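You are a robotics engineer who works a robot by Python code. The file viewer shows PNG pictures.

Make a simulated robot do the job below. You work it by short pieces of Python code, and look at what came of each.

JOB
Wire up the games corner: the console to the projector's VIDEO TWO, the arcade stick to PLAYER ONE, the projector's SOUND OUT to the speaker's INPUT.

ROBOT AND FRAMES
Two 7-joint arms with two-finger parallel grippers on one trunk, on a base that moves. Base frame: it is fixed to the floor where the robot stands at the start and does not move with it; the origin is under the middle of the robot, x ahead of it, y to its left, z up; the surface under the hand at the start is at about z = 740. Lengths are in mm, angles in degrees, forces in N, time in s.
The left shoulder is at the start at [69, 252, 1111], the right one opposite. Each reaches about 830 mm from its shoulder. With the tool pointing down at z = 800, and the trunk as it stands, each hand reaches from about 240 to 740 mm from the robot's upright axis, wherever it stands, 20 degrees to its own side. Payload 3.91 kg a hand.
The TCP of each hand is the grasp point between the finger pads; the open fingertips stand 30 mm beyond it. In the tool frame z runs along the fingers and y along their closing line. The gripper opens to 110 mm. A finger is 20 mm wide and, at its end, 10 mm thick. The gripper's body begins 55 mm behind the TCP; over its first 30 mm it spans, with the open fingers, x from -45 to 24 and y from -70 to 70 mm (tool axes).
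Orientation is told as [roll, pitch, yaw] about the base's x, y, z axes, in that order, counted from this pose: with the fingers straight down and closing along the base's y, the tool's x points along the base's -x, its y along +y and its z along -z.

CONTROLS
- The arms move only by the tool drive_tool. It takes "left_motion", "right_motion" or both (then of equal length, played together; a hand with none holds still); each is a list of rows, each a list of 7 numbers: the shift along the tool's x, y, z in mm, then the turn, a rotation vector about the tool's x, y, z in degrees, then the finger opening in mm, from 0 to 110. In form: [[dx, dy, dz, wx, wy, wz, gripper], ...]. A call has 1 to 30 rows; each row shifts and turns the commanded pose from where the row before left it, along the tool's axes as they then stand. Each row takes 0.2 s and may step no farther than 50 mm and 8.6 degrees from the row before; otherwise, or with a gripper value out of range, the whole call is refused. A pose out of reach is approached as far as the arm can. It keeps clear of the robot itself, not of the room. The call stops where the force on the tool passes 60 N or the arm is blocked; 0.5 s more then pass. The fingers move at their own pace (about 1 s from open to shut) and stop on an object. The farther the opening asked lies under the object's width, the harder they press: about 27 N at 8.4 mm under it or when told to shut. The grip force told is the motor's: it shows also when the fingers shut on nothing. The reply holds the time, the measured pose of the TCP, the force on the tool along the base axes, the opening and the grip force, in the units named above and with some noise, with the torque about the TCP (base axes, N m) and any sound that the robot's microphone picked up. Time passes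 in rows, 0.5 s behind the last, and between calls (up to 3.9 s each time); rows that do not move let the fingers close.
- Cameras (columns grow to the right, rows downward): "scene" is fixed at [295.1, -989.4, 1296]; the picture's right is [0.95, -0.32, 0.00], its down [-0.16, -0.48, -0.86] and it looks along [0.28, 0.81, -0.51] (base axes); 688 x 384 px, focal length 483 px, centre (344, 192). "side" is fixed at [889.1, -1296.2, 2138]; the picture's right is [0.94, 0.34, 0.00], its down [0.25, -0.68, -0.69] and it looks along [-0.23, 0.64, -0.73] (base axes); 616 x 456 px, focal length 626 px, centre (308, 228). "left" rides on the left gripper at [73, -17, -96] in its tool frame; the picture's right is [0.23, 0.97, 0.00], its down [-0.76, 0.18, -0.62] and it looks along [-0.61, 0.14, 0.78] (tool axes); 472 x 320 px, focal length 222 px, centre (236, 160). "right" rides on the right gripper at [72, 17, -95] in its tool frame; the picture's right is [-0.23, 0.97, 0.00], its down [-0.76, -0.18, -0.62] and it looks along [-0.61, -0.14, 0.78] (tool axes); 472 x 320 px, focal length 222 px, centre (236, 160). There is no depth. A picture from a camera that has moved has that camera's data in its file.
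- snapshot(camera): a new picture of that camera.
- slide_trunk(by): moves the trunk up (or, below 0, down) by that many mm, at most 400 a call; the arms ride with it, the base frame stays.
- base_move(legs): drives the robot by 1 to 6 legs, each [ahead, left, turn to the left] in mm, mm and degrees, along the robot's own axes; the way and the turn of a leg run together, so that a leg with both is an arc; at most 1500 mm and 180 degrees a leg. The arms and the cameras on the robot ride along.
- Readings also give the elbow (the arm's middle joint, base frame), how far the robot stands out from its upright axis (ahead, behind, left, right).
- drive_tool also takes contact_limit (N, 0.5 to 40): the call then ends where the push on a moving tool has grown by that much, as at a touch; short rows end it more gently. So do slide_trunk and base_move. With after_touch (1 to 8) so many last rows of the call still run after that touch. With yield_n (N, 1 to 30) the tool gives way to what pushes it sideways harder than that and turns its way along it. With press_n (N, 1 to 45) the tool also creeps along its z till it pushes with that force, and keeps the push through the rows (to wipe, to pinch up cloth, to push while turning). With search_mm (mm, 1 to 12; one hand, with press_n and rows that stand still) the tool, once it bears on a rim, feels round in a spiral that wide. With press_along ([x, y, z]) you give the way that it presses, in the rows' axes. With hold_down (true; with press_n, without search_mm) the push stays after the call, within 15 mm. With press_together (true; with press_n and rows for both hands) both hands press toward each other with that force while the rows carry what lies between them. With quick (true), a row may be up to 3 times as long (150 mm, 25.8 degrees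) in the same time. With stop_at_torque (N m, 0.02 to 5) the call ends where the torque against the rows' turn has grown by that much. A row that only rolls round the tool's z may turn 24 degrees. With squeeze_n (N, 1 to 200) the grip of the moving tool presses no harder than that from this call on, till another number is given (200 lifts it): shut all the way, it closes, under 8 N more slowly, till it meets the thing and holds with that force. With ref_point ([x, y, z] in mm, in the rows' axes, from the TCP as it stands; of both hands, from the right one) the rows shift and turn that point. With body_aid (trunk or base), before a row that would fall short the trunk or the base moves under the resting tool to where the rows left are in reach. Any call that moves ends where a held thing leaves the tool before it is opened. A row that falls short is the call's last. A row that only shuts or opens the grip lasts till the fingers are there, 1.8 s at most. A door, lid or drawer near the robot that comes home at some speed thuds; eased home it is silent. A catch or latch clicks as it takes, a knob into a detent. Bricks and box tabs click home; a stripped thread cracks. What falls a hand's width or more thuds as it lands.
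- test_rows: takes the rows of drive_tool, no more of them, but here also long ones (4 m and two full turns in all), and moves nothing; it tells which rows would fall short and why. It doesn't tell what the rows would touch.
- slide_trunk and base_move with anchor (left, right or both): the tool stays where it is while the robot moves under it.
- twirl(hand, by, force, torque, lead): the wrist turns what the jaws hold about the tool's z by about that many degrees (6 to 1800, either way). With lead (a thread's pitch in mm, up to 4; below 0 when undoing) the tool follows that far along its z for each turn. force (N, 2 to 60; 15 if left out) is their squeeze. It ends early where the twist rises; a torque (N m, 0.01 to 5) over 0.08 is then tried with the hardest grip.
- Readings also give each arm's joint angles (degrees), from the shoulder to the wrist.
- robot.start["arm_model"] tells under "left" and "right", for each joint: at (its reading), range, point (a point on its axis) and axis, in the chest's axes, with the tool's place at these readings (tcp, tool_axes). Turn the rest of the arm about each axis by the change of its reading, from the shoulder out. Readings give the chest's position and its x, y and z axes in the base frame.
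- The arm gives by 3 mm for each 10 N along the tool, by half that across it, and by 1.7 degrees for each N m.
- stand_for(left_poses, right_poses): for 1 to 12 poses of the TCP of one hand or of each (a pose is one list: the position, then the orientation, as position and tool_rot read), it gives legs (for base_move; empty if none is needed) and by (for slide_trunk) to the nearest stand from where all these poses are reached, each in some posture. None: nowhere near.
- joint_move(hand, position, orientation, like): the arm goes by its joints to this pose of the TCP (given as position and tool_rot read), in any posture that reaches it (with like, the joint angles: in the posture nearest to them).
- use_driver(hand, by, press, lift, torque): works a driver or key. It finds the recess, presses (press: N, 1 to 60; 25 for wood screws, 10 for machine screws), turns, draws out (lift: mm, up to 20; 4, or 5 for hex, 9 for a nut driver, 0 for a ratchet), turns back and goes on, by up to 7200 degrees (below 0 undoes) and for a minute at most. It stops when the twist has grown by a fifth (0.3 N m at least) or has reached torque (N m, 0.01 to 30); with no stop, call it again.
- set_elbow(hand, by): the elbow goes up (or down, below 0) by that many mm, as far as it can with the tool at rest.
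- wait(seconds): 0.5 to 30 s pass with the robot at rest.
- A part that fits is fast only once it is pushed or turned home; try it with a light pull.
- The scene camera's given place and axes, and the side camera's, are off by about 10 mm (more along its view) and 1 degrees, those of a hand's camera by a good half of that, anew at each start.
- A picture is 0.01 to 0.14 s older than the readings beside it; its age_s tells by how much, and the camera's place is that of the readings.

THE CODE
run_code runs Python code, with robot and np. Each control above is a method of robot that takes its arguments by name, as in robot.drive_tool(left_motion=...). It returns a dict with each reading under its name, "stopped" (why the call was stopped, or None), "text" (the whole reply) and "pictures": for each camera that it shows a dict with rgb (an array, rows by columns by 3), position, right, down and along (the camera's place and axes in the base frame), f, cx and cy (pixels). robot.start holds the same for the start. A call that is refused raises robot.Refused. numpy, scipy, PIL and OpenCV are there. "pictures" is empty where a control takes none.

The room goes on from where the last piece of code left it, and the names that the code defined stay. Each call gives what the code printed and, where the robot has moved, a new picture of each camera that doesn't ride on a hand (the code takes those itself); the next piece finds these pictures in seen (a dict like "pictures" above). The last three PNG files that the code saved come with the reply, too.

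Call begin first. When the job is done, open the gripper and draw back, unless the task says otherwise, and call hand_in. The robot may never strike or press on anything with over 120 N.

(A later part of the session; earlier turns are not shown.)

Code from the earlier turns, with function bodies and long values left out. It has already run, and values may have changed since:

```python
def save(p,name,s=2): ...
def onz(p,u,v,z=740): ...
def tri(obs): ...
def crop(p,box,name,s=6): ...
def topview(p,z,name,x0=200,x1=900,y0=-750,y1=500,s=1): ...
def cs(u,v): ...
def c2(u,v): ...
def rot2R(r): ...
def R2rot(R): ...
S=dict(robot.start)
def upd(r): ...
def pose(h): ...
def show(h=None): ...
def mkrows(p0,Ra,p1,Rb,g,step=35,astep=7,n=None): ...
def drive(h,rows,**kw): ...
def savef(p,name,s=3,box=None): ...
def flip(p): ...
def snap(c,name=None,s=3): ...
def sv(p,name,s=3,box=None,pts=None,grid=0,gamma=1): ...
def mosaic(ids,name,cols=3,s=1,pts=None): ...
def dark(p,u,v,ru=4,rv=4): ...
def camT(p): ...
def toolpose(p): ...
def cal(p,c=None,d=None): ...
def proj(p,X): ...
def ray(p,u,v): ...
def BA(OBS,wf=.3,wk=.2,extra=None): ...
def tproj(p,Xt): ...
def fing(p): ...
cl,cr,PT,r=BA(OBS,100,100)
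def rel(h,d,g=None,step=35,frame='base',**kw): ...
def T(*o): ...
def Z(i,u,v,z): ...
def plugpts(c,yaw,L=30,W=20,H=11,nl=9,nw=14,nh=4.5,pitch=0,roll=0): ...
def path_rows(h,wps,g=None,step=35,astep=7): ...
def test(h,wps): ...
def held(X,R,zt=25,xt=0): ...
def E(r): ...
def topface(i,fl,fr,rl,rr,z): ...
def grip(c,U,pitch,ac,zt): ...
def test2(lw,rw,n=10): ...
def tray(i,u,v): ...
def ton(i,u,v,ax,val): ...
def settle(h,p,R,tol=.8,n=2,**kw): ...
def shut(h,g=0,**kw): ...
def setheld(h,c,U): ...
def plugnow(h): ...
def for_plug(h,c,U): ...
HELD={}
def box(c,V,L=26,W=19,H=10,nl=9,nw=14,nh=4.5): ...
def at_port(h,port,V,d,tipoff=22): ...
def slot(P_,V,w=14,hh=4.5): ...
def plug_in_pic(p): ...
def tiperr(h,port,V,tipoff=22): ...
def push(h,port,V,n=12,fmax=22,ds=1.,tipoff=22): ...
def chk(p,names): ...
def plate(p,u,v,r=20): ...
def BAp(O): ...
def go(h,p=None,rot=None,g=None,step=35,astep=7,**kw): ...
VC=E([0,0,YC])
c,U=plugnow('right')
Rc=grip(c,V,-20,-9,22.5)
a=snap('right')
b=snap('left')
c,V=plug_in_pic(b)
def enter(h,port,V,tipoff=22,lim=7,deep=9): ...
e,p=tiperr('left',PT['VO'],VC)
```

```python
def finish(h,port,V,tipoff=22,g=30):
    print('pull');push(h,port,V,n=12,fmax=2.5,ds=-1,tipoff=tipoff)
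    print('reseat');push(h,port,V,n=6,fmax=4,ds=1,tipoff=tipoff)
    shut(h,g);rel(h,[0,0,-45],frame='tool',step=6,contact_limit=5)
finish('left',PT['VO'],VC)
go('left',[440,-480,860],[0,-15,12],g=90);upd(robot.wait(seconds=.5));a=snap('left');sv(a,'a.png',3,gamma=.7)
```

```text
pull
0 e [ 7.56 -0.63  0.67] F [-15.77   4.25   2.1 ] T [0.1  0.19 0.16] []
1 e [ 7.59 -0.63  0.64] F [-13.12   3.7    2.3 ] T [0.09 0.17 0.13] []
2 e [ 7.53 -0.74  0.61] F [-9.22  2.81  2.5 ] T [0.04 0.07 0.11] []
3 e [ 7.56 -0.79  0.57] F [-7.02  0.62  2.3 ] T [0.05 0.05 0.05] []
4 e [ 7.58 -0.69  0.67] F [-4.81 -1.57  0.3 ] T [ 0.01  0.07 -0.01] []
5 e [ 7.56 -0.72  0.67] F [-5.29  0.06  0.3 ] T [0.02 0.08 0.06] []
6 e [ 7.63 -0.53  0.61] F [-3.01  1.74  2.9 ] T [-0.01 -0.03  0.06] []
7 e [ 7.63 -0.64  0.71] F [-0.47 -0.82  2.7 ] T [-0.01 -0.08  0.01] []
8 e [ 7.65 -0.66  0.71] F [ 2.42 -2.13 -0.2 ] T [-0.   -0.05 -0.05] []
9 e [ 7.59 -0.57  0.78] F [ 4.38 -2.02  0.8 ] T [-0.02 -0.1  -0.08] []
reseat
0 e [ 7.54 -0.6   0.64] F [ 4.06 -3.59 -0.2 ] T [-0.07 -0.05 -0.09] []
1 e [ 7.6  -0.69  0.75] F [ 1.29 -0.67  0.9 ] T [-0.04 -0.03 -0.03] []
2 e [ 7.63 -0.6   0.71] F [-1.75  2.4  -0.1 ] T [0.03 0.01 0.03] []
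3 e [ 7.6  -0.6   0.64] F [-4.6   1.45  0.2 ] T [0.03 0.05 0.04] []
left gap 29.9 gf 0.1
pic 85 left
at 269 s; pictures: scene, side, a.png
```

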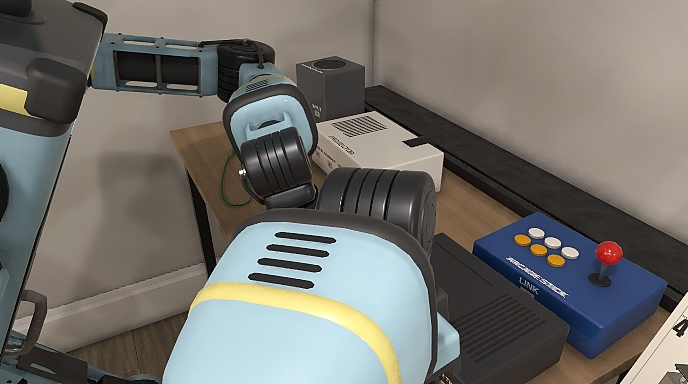

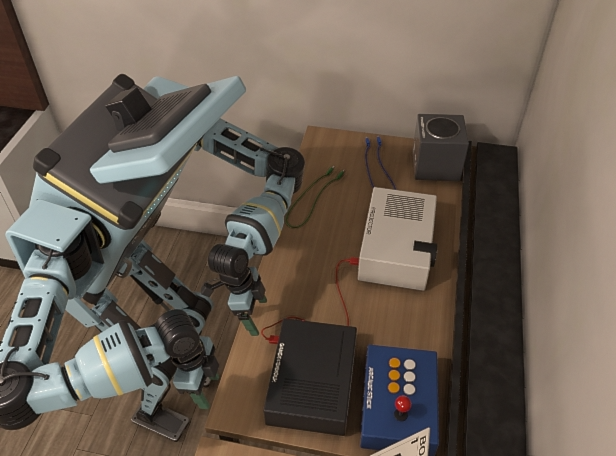

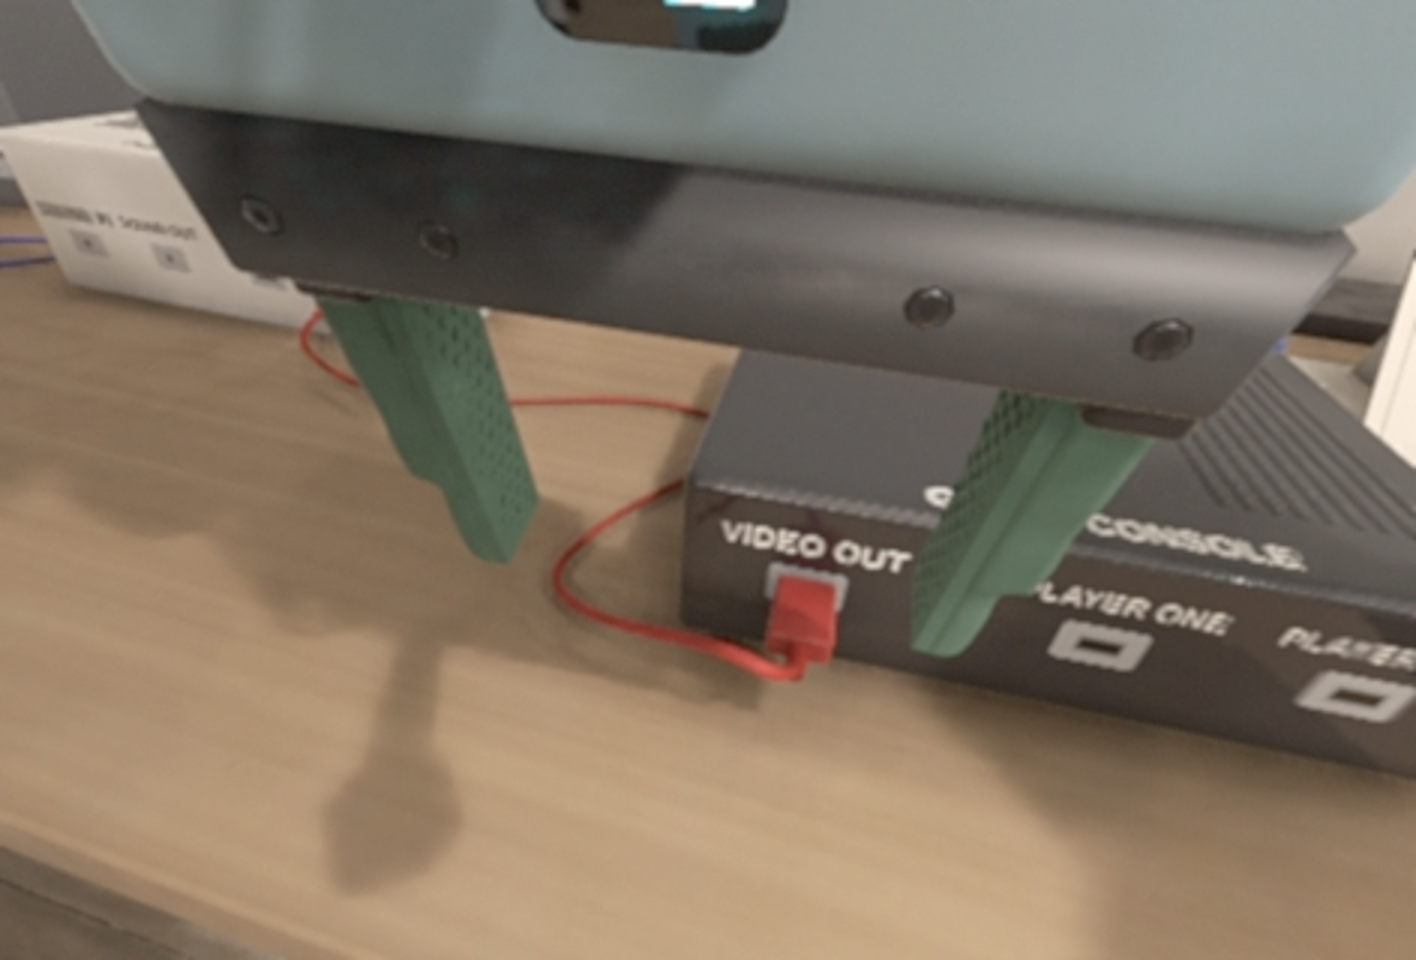

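```python
go('left',[470,-230,930],[0,-15,12],g=70);go('right',[440,-640,930],[0,-10,10])
r=upd(robot.base_move(legs=[[-10,190,0]]));print(S['robot x, y, heading']);show()
go('left',[500,200,860],[0,-15,50]);go('left',[505,340,815],[0,-12,92],contact_limit=6);upd(robot.wait(seconds=.5));a=snap('left');show('left')
go('left',[540,150,830],[0,-5,60]);upd(robot.wait(seconds=.5));b=snap('left')
sv(a,'a.png',8,(160,110,320,220),None,10,.7);sv(b,'b.png',3,None,None,20)
```

```text
[-2.1, -207.3, 0.1]
left p [461.4, -37.2, 929.5] r [0.1, -14.7, 12.1] F [-0.4, 0.3, 0.2] T [-0.02, 0.02, -0.02] gap 69.9 gf 0.1 elb [335.5, 250.3, 1104.8] q [117.0, 42.0, -87.9, 122.8, -105.3, 92.4, -87.5]
right p [429.7, -449.2, 932.2] r [-0.2, -9.8, 9.8] F [0.8, 1.0, 0.2] T [-0.01, 0.01, -0.01] gap 59.7 gf 0.1 elb [256.5, -726.4, 1106.3] q [115.8, 60.6, -85.4, 129.1, -98.4, 87.3, -121.4]
t 274.5 stopped None
pic 86 left
left p [506.9, 339.0, 815.6] r [0.0, -12.1, 91.6] F [-0.8, 0.1, 0.0] T [0.0, 0.0, 0.01] gap 69.9 gf 0.1 elb [215.4, 349.7, 1075.2] q [105.5, 69.0, -90.9, 83.7, -105.1, 79.9, -70.7]
t 283.5 stopped None
pic 87 left
at 286 s; pictures: scene, side, a.png, b.png
```

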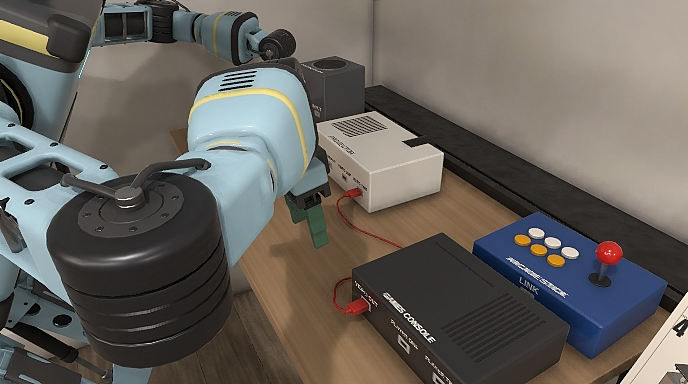

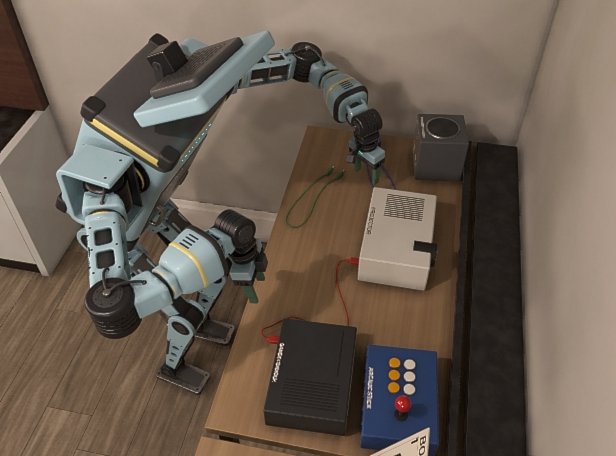

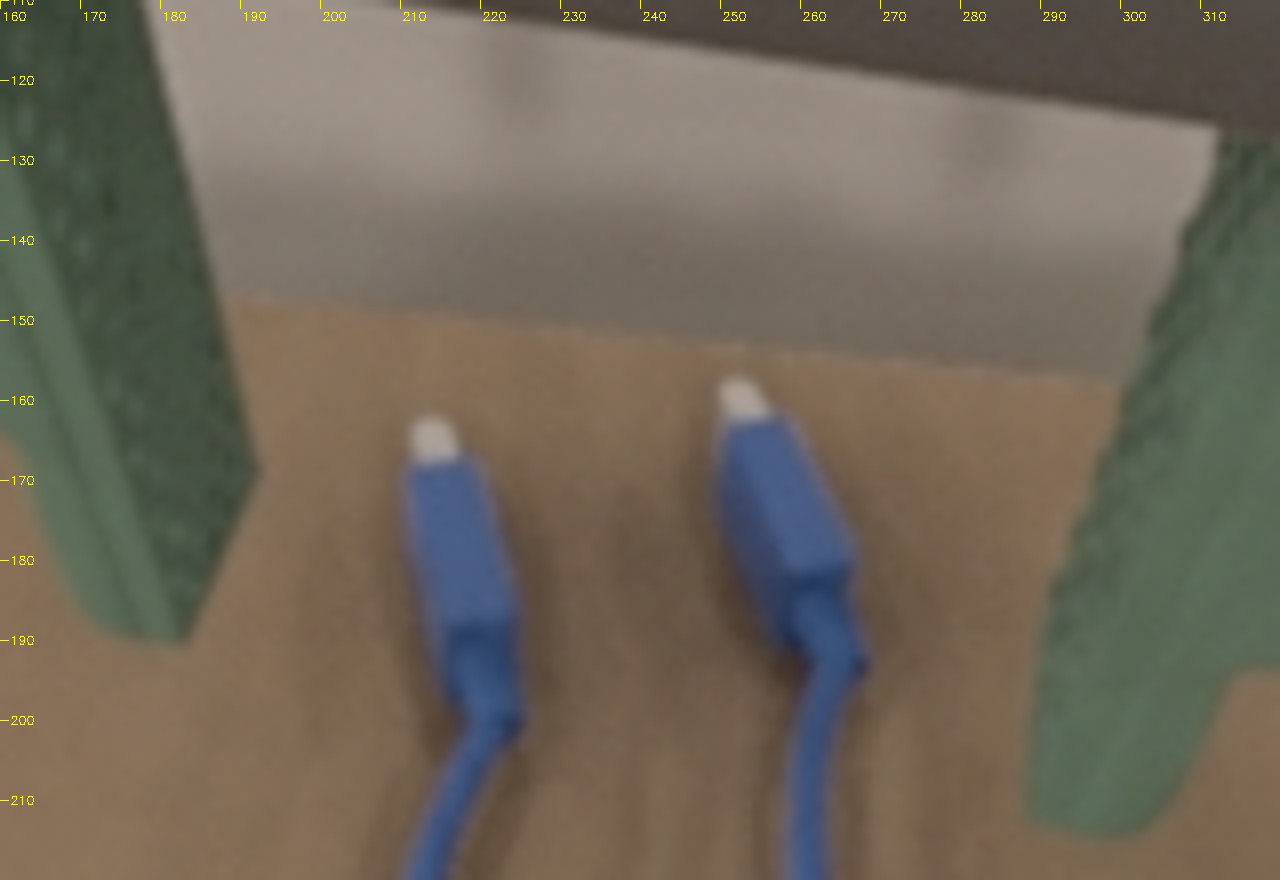

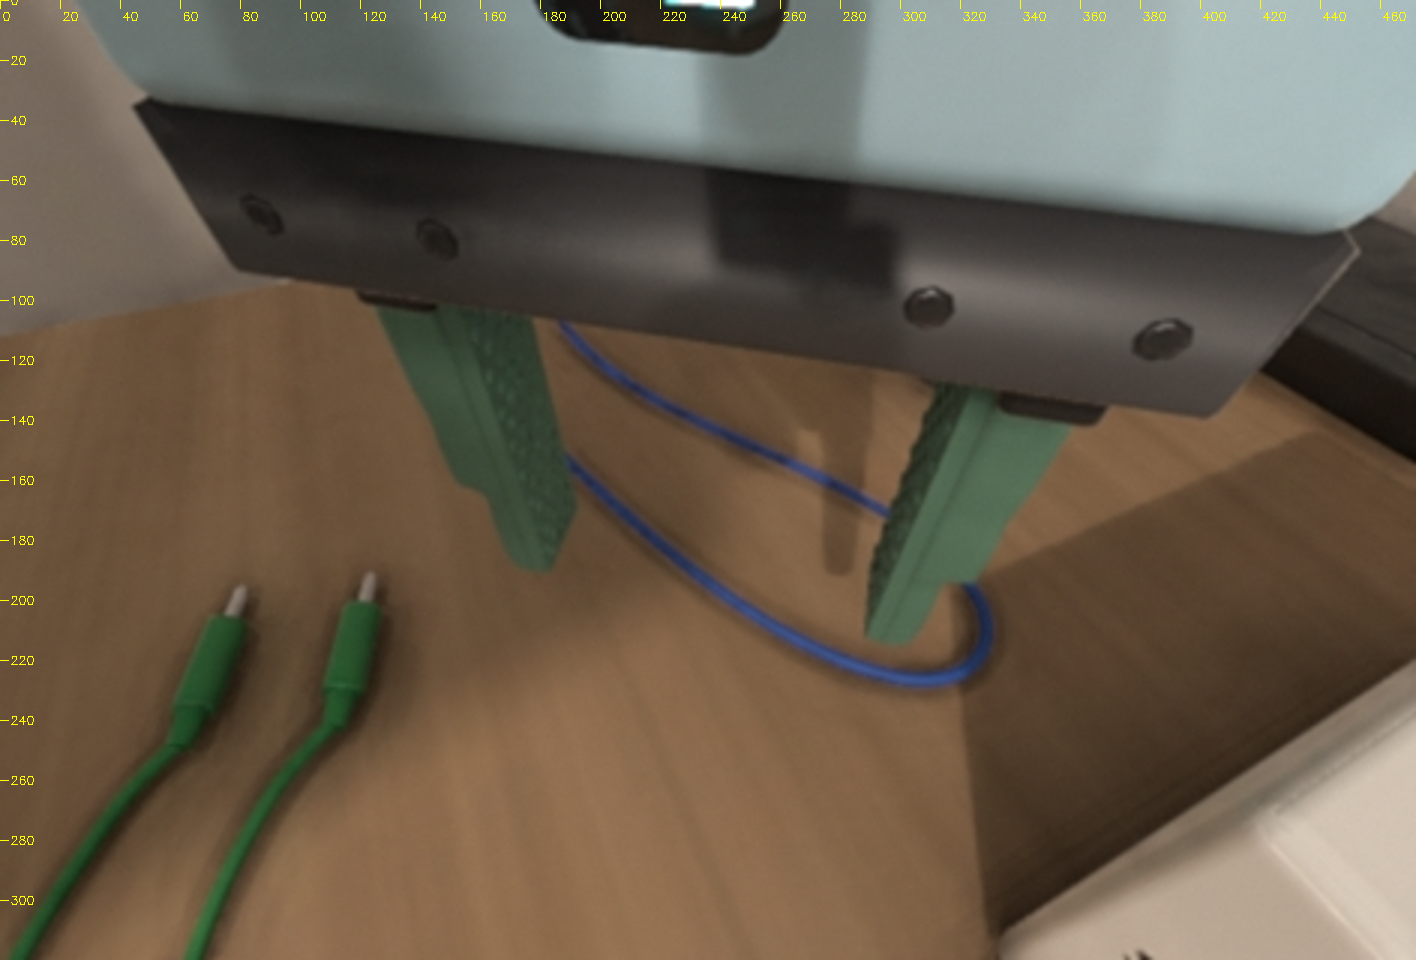

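```python
for uv in[(230,187),(260,209),(285,221),(305,226),(322,223),(329,212),(324,196),(295,171),(260,153)]: print(Z(87,*uv,742))
print('proj corner',Z(87,333,313,835))
print('table left edge',Z(86,190,147,740),Z(86,298,158,740))
print('size');T((86,210.3,167.8),(2,229/3,446/3));T((86,218.8,167),(2,238/3,432/3));T((86,214.5,188),(2,305/3,445/3));T((86,224.3,187),(2,310/3,430/3))
for z in(755,756,757): topface(86,(210.3,167.8),(218.8,167),(214.5,188),(224.3,187),z)
topface(86,(250.3,162.7),(258.3,162),(258,181.7),(266.8,180.5),756)
print(Z(86,214,162,754))
```

```text
[549.85 198.76 742.  ]
[570.08 165.99 742.  ]
[587.5  147.86 742.  ]
[602.69 138.26 742.  ]
[619.13 136.48 742.  ]
[631.82 144.55 742.  ]
[637.36 161.81 742.  ]
[624.75 199.84 742.  ]
[597.79 236.85 742.  ]
proj corner [549.82  70.71 835.  ]
table left edge [427.8  438.34 740.  ] [555.24 456.56 740.  ]
size
[469.92 391.7  757.16] [-0.   0.1 -0.  -0. ]
[477.36 395.25 757.34] [ 0.  -0.1  0.1  0.1]
[481.96 368.   756.54] [ 0.   0.3 -0.2 -0.1]
[489.6  372.31 756.61] [-0.  -0.4  0.3  0.2]
c [479.09 383.69 755.  ] h 117.2 L 27.4 W 8.4 8.8
c [479.41 382.71 756.  ] h 117.2 L 27.2 W 8.3 8.7
c [479.74 381.72 757.  ] h 117.2 L 27.0 W 8.2 8.6
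c [515.13 401.84 756.  ] h 116.3 L 27.1 W 8.4 8.6
[469.34 404.62 754.  ]
at 286 s; pictures: none, as the robot has not moved
```

```python
Rg=rot2R([0,8,127]);X=np.array([570,166,742.])
go('left',X-Rg[:,2]*28+[0,0,70],Rg,g=24);go('left',X-Rg[:,2]*28+[0,0,8],Rg,step=8,contact_limit=5)
rel('left',[0,0,-10],step=.8,contact_limit=3);show('left');rel('left',[0,0,.7])
a=snap('left');shut('left',0,squeeze_n=15)
rel('left',[-25,0,35],step=10);b=snap('left')
sv(a,'a.png',3);sv(b,'b.png',3)
```

```text
STOP: stopped in row 11 (left hand): the force on the tool changed by as much as was asked; the commanded pose now lies on the row's line, as far along as the tool got
left p [566.9, 170.4, 771.2] r [0.2, 8.0, 127.0] F [0.0, 0.0, -0.3] T [0.01, -0.03, 0.0] gap 24.1 gf 0.2 elb [272.4, 302.0, 1035.5] q [96.6, 54.1, -83.4, 80.5, -97.1, 69.7, -27.1]
t 293.9 stopped stopped in row 11 (left hand): the force on the tool changed by as much as was asked; the commanded pose now lies on the row's line, as far along as the tool got
pic 88 left
left gap 3.3 gf 16.8
pic 89 left
at 297 s; pictures: scene, side, a.png, b.png
```

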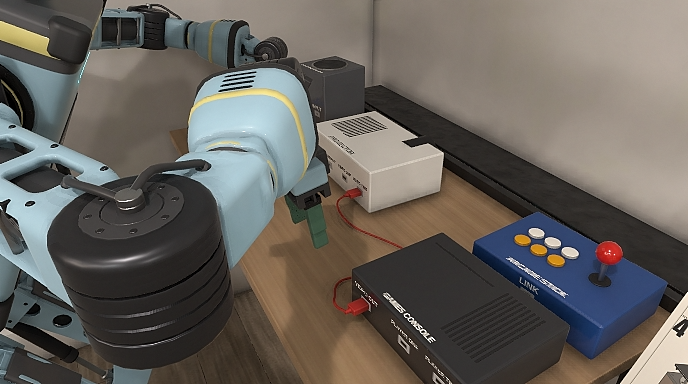

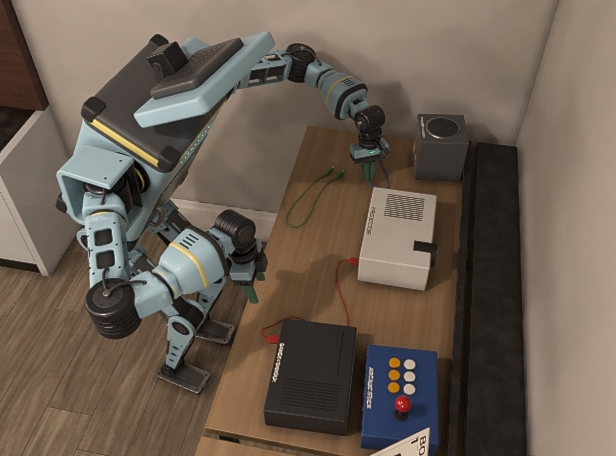

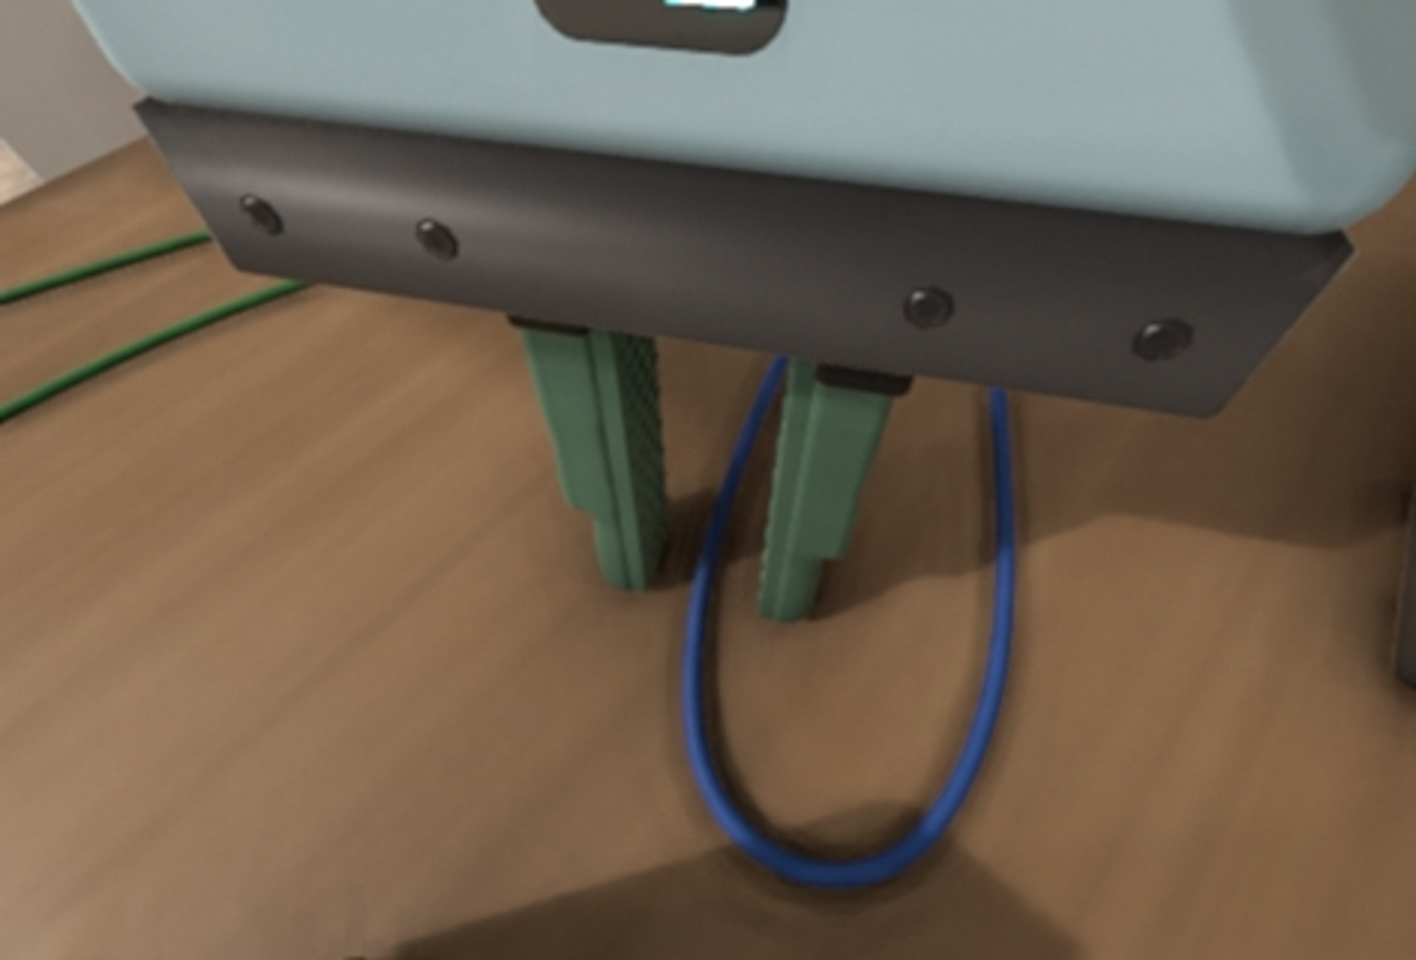

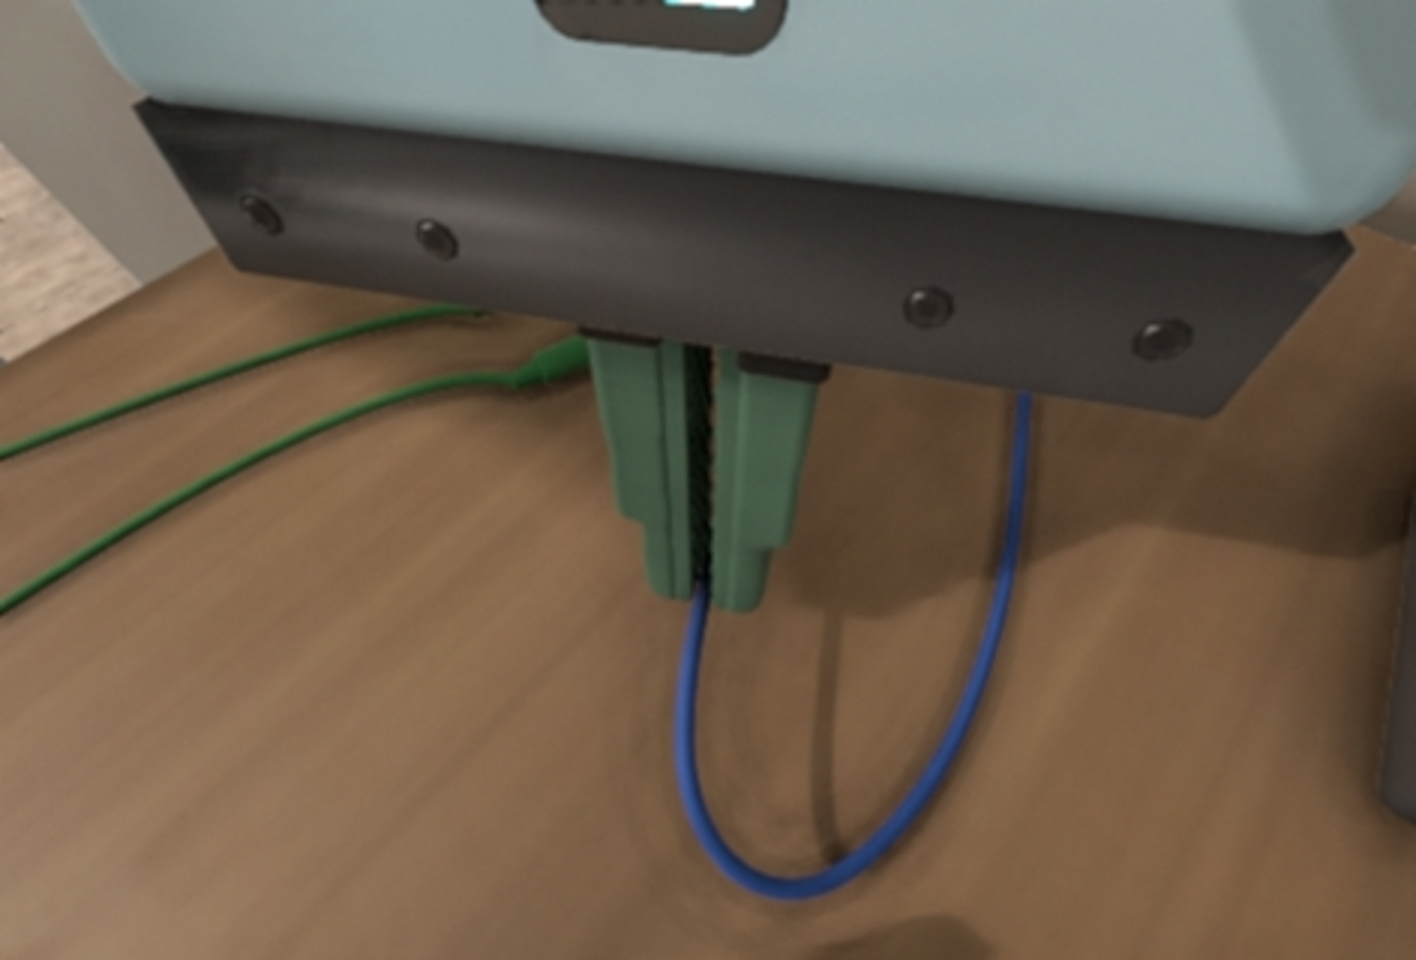

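```python
go('right',[440,-620,930],[0,-10,10])
go('left',[510,130,805],[0,5,100],step=15);go('left',[505,-20,800],[0,5,95],step=15);go('left',[470,-170,795],[0,5,100],step=15);go('left',[440,-270,795],[0,5,95],step=15)
go('left',[440,-272,774],step=8,contact_limit=4);shut('left',24,squeeze_n=200);rel('left',[0,0,50])
go('left',[490,-60,850],[0,-5,85],g=90);upd(robot.wait(seconds=.5));a=snap('left');sv(a,'a.png',3,None,None,20);show()
```

```text
left gap 24.6 gf 0.0
pic 90 left
left p [493.6, -59.1, 851.8] r [0.0, -5.0, 85.3] F [-0.1, 0.6, 1.0] T [-0.03, -0.04, 0.01] gap 90.1 gf 0.1 elb [360.9, 201.8, 1056.4] q [107.2, 32.5, -88.0, 102.6, -102.4, 92.7, -24.6]
right p [439.4, -619.4, 928.3] r [-0.1, -10.0, 9.8] F [0.3, -0.6, 0.1] T [-0.01, 0.03, -0.01] gap 59.7 gf 0.0 elb [142.9, -783.7, 1109.9] q [111.5, 82.2, -82.0, 118.2, -94.9, 82.4, -153.7]
t 312.1 stopped None
at 312 s; pictures: scene, side, a.png
```

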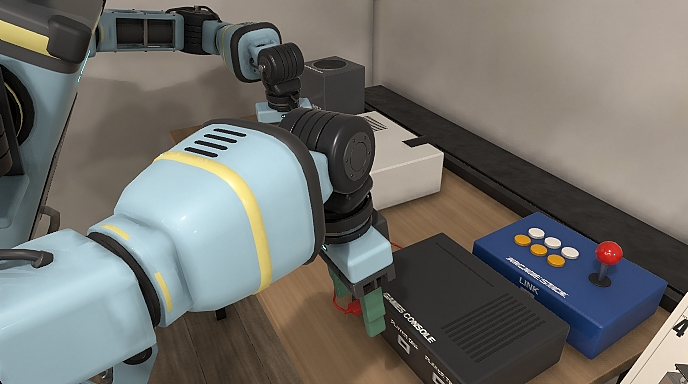

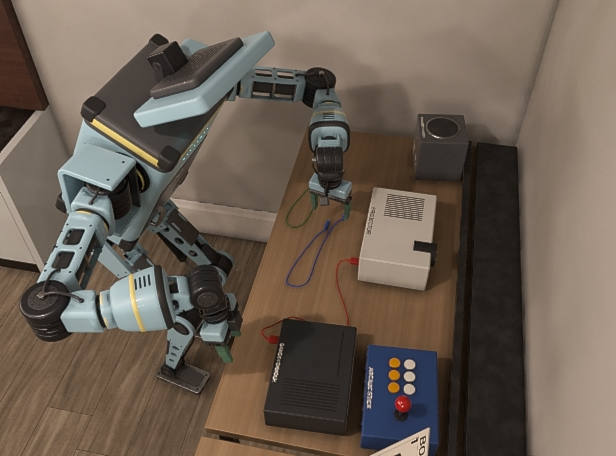

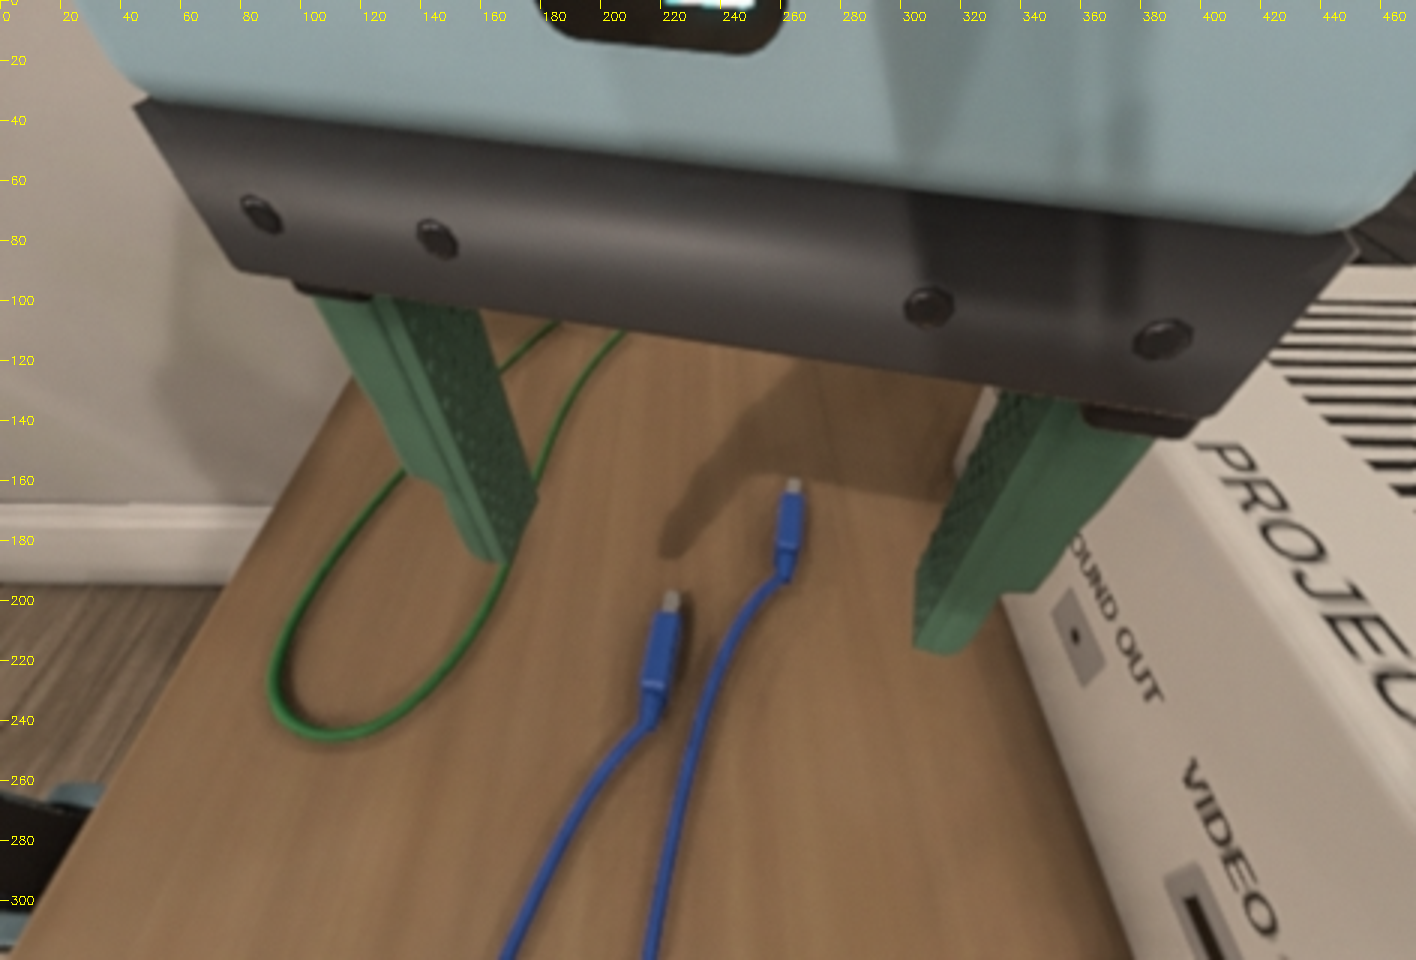

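```python
c1=Z(90,220.5,216,756);print(c1,Z(90,263,173,756))
go('left',[c1[0],c1[1]+10,805],[0,10,85],g=40);upd(robot.wait(seconds=.5));a=snap('left');sv(a,'a.png',8,(180,150,320,270),None,10,.7)
```

```text
[477.83 -41.84 756.  ] [515.64  19.16 756.  ]
pic 91 left
at 314 s; pictures: scene, side, a.png
```

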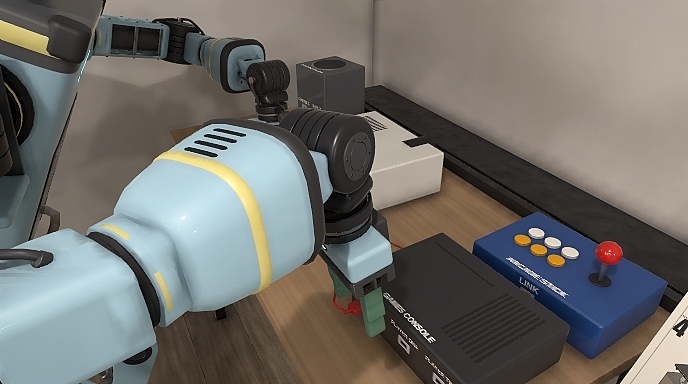

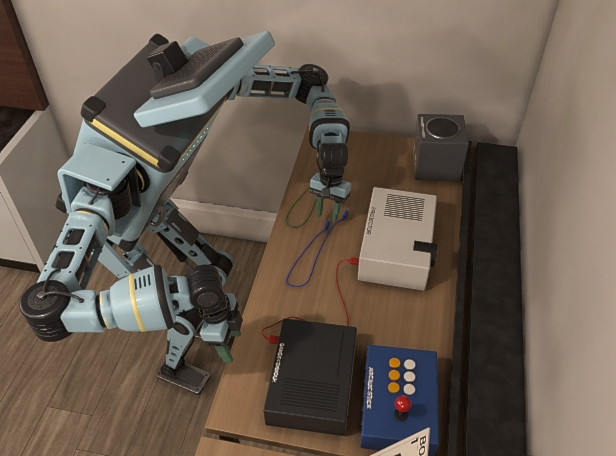

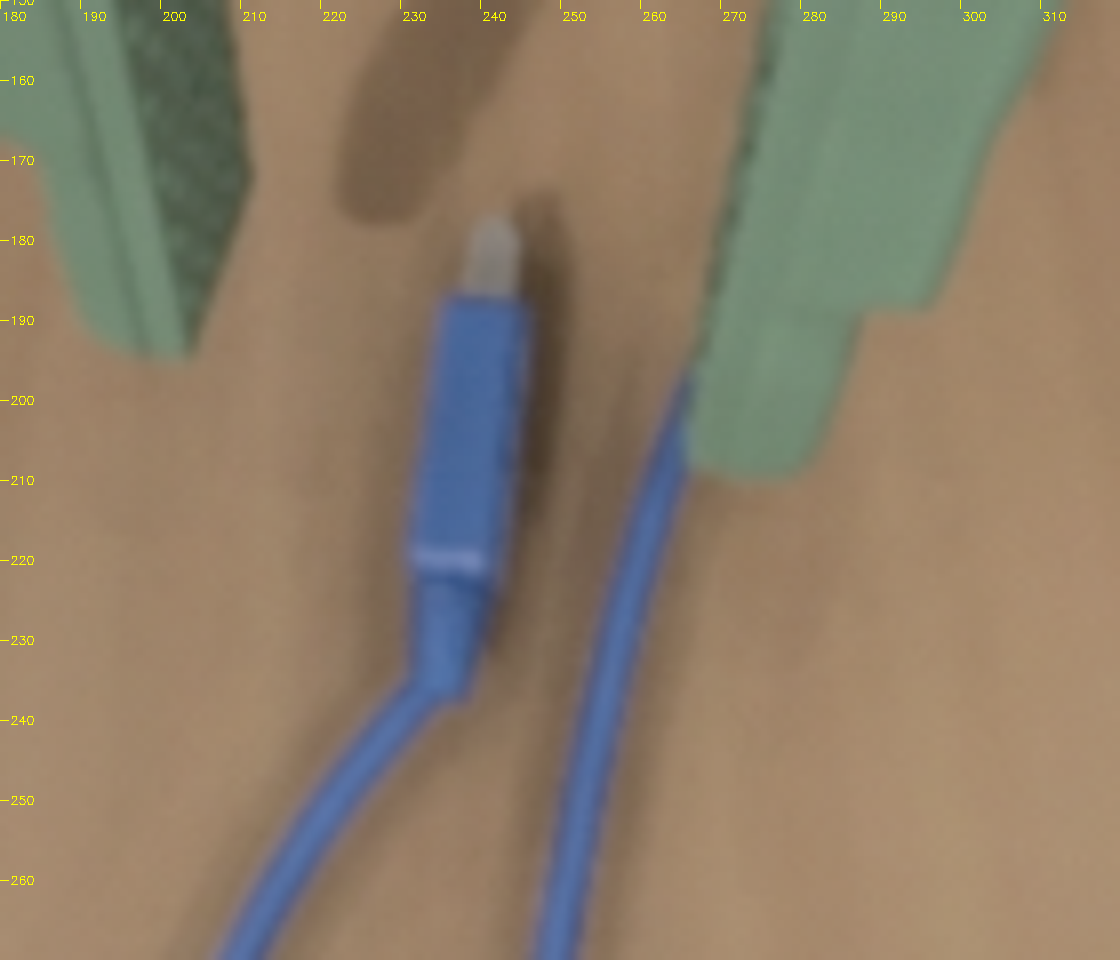

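```python
c1,h1=topface(91,(235.3,186.8),(246,187.7),(231,219.5),(242.5,220.8),756);c1[2]=748
print('nose',np.linalg.norm((Z(91,241.7,177,754)-c1)[:2]))
G0=grip(c1,E([0,0,h1]),20,14.5,26.8)
go('left',G0[0]+[0,0,20],G0[1],g=18);settle('left',G0[0]+[0,0,20],G0[1],n=1);go('left',*G0,step=4,contact_limit=4);show('left');print(G0[0])
shut('left');upd(robot.wait(seconds=.5));a=snap('left')
def setheld_pic(p,c,U):
    q=cal(p);ct=q['tR'].T@(np.array(c)-q['tp']);ct[1]=0;HELD[p['cam']]=(ct,q['tR'].T@U);print('held',ct)
setheld_pic(a,c1,E([0,0,h1]))
BL=dict(L=26,W=16,H=8,nl=9,nw=12,nh=4.5)
c,U=plug_in_pic(a);sv(a,'a.png',8,(180,150,320,270),proj(cal(a),box(c,U@E([90,0,0]),**BL)),10,.7)
rel('left',[-10,-10,70])
go('left',*for_plug('left',[440,-150,860],E([0,0,40])))
go('right',[440,-480,930],[0,-10,10])
r=upd(robot.base_move(legs=[[15,-230,0]]));print(S['robot x, y, heading']);show()
```

```text
c [477.28 -41.42 756.  ] h 90.6 L 26.3 W 8.6 8.6
nose 23.055427136022377
left p [477.3, -19.2, 772.6] r [0.5, 20.2, 90.9] F [-0.1, 0.0, 0.7] T [0.01, 0.06, 0.06] gap 18.5 gf 0.0 elb [285.6, 280.1, 1005.1] q [90.6, 49.0, -81.8, 104.1, -98.4, 65.4, -37.4]
t 316.8 stopped None
[477.04 -17.76 773.18]
left gap 8.0 gf 27.2
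pic 92 left
held [11.85  0.   31.27]
[11.6, -436.2, -0.1]
left p [470.7, -370.0, 887.8] r [0.4, 20.4, 40.3] F [0.2, -0.1, -1.1] T [0.01, 0.03, 0.01] gap 7.9 gf 27.0 elb [385.0, -52.6, 1048.2] q [105.2, 28.3, -81.0, 98.1, -82.0, 87.8, -70.8]
right p [455.3, -712.3, 931.1] r [-0.1, -9.9, 10.1] F [0.3, -0.1, -0.3] T [-0.02, 0.0, 0.0] gap 59.7 gf 0.0 elb [250.8, -974.4, 1105.4] q [113.5, 64.3, -83.5, 126.4, -98.5, 86.7, -128.3]
t 325.2 stopped None
at 325 s; pictures: scene, side, a.png
```

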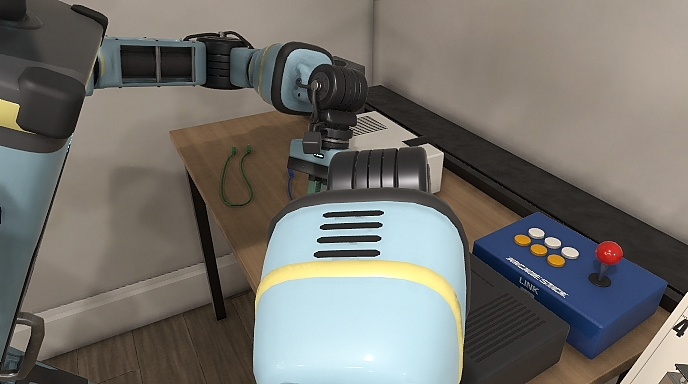

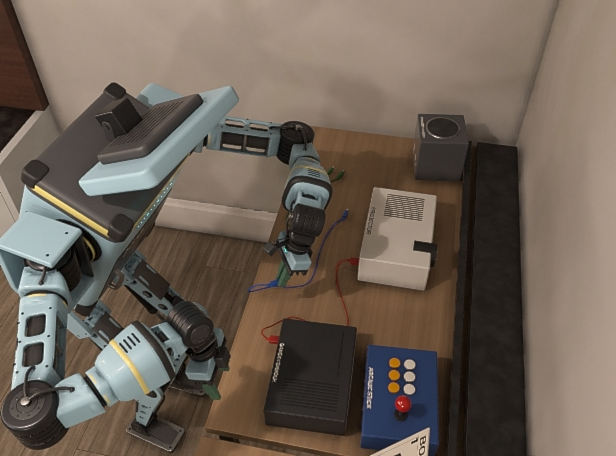

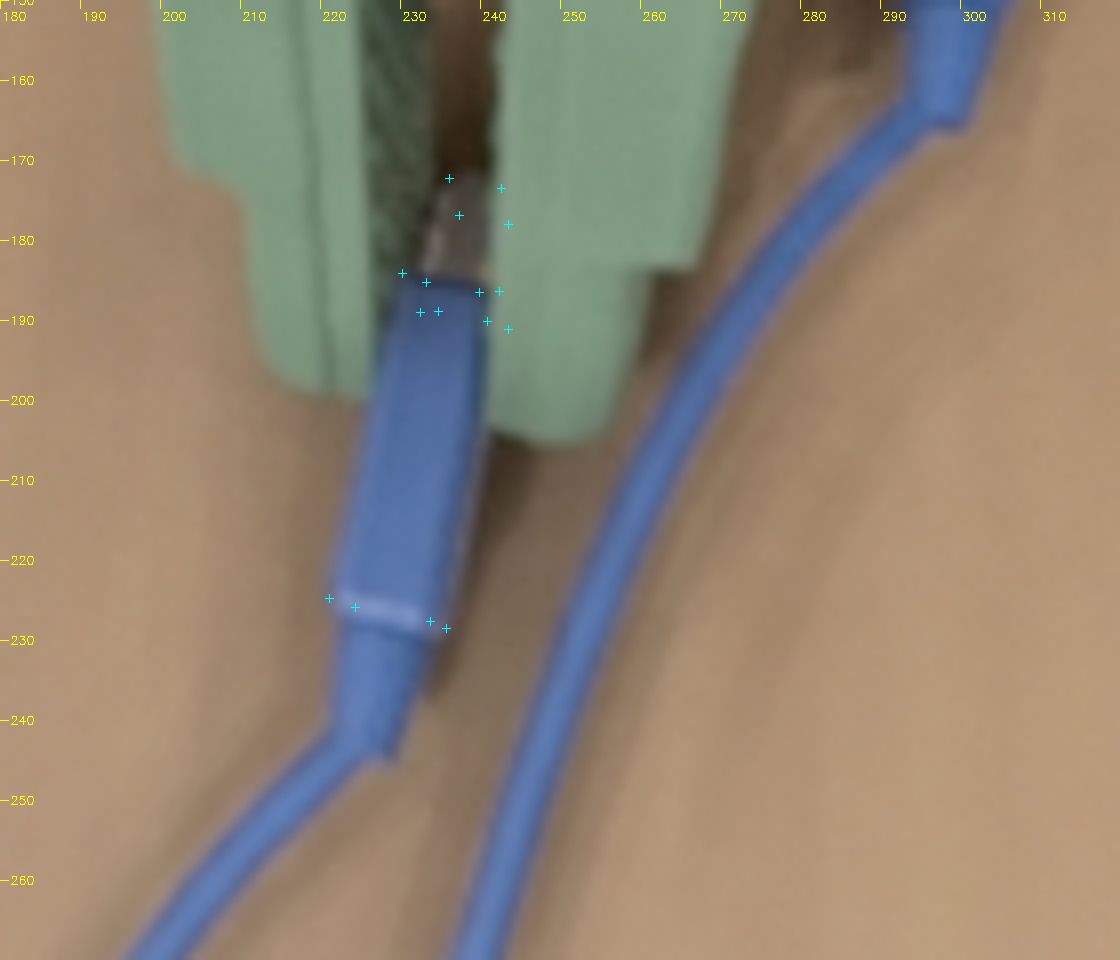

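```python
HC=np.array([480,-400,870.]);hh=25
go('left',*for_plug('left',HC,E([-45,0,hh])));upd(robot.wait(seconds=.5));a=snap('left')
c,U=plug_in_pic(a);V=U@E([90,0,0])
Rpre=grip(c,V,-20,-8,60)
go('right',Rpre[0]+[0,-60,30],Rpre[1],g=27);go('right',*Rpre,contact_limit=5);upd(robot.wait(seconds=.5));show()
a=snap('left');b=snap('right')
sv(a,'a.png',5,(130,110,370,300),proj(cal(a),box(c,V,**BL)),10,.7);sv(b,'b.png',5,(130,110,370,300),proj(cal(b),box(c,V,**BL)),10,.7)
```

```text
pic 93 left
left p [493.8, -372.5, 887.4] r [-46.4, 14.4, 10.9] F [-0.1, 0.2, -0.3] T [0.04, -0.02, 0.01] gap 7.9 gf 26.9 elb [320.1, 15.0, 988.0] q [87.7, 41.7, -67.6, 106.7, -82.7, 57.4, -110.5]
right p [470.8, -445.5, 909.4] r [46.6, -14.3, 11.0] F [0.2, 0.0, 0.2] T [-0.03, -0.01, 0.0] gap 26.7 gf 0.1 elb [342.9, -871.9, 1020.1] q [97.6, 38.2, -78.8, 112.7, -90.1, 48.2, -130.8]
t 333.1 stopped None
pic 94 left
pic 95 right
at 333 s; pictures: scene, side, a.png, b.png
```

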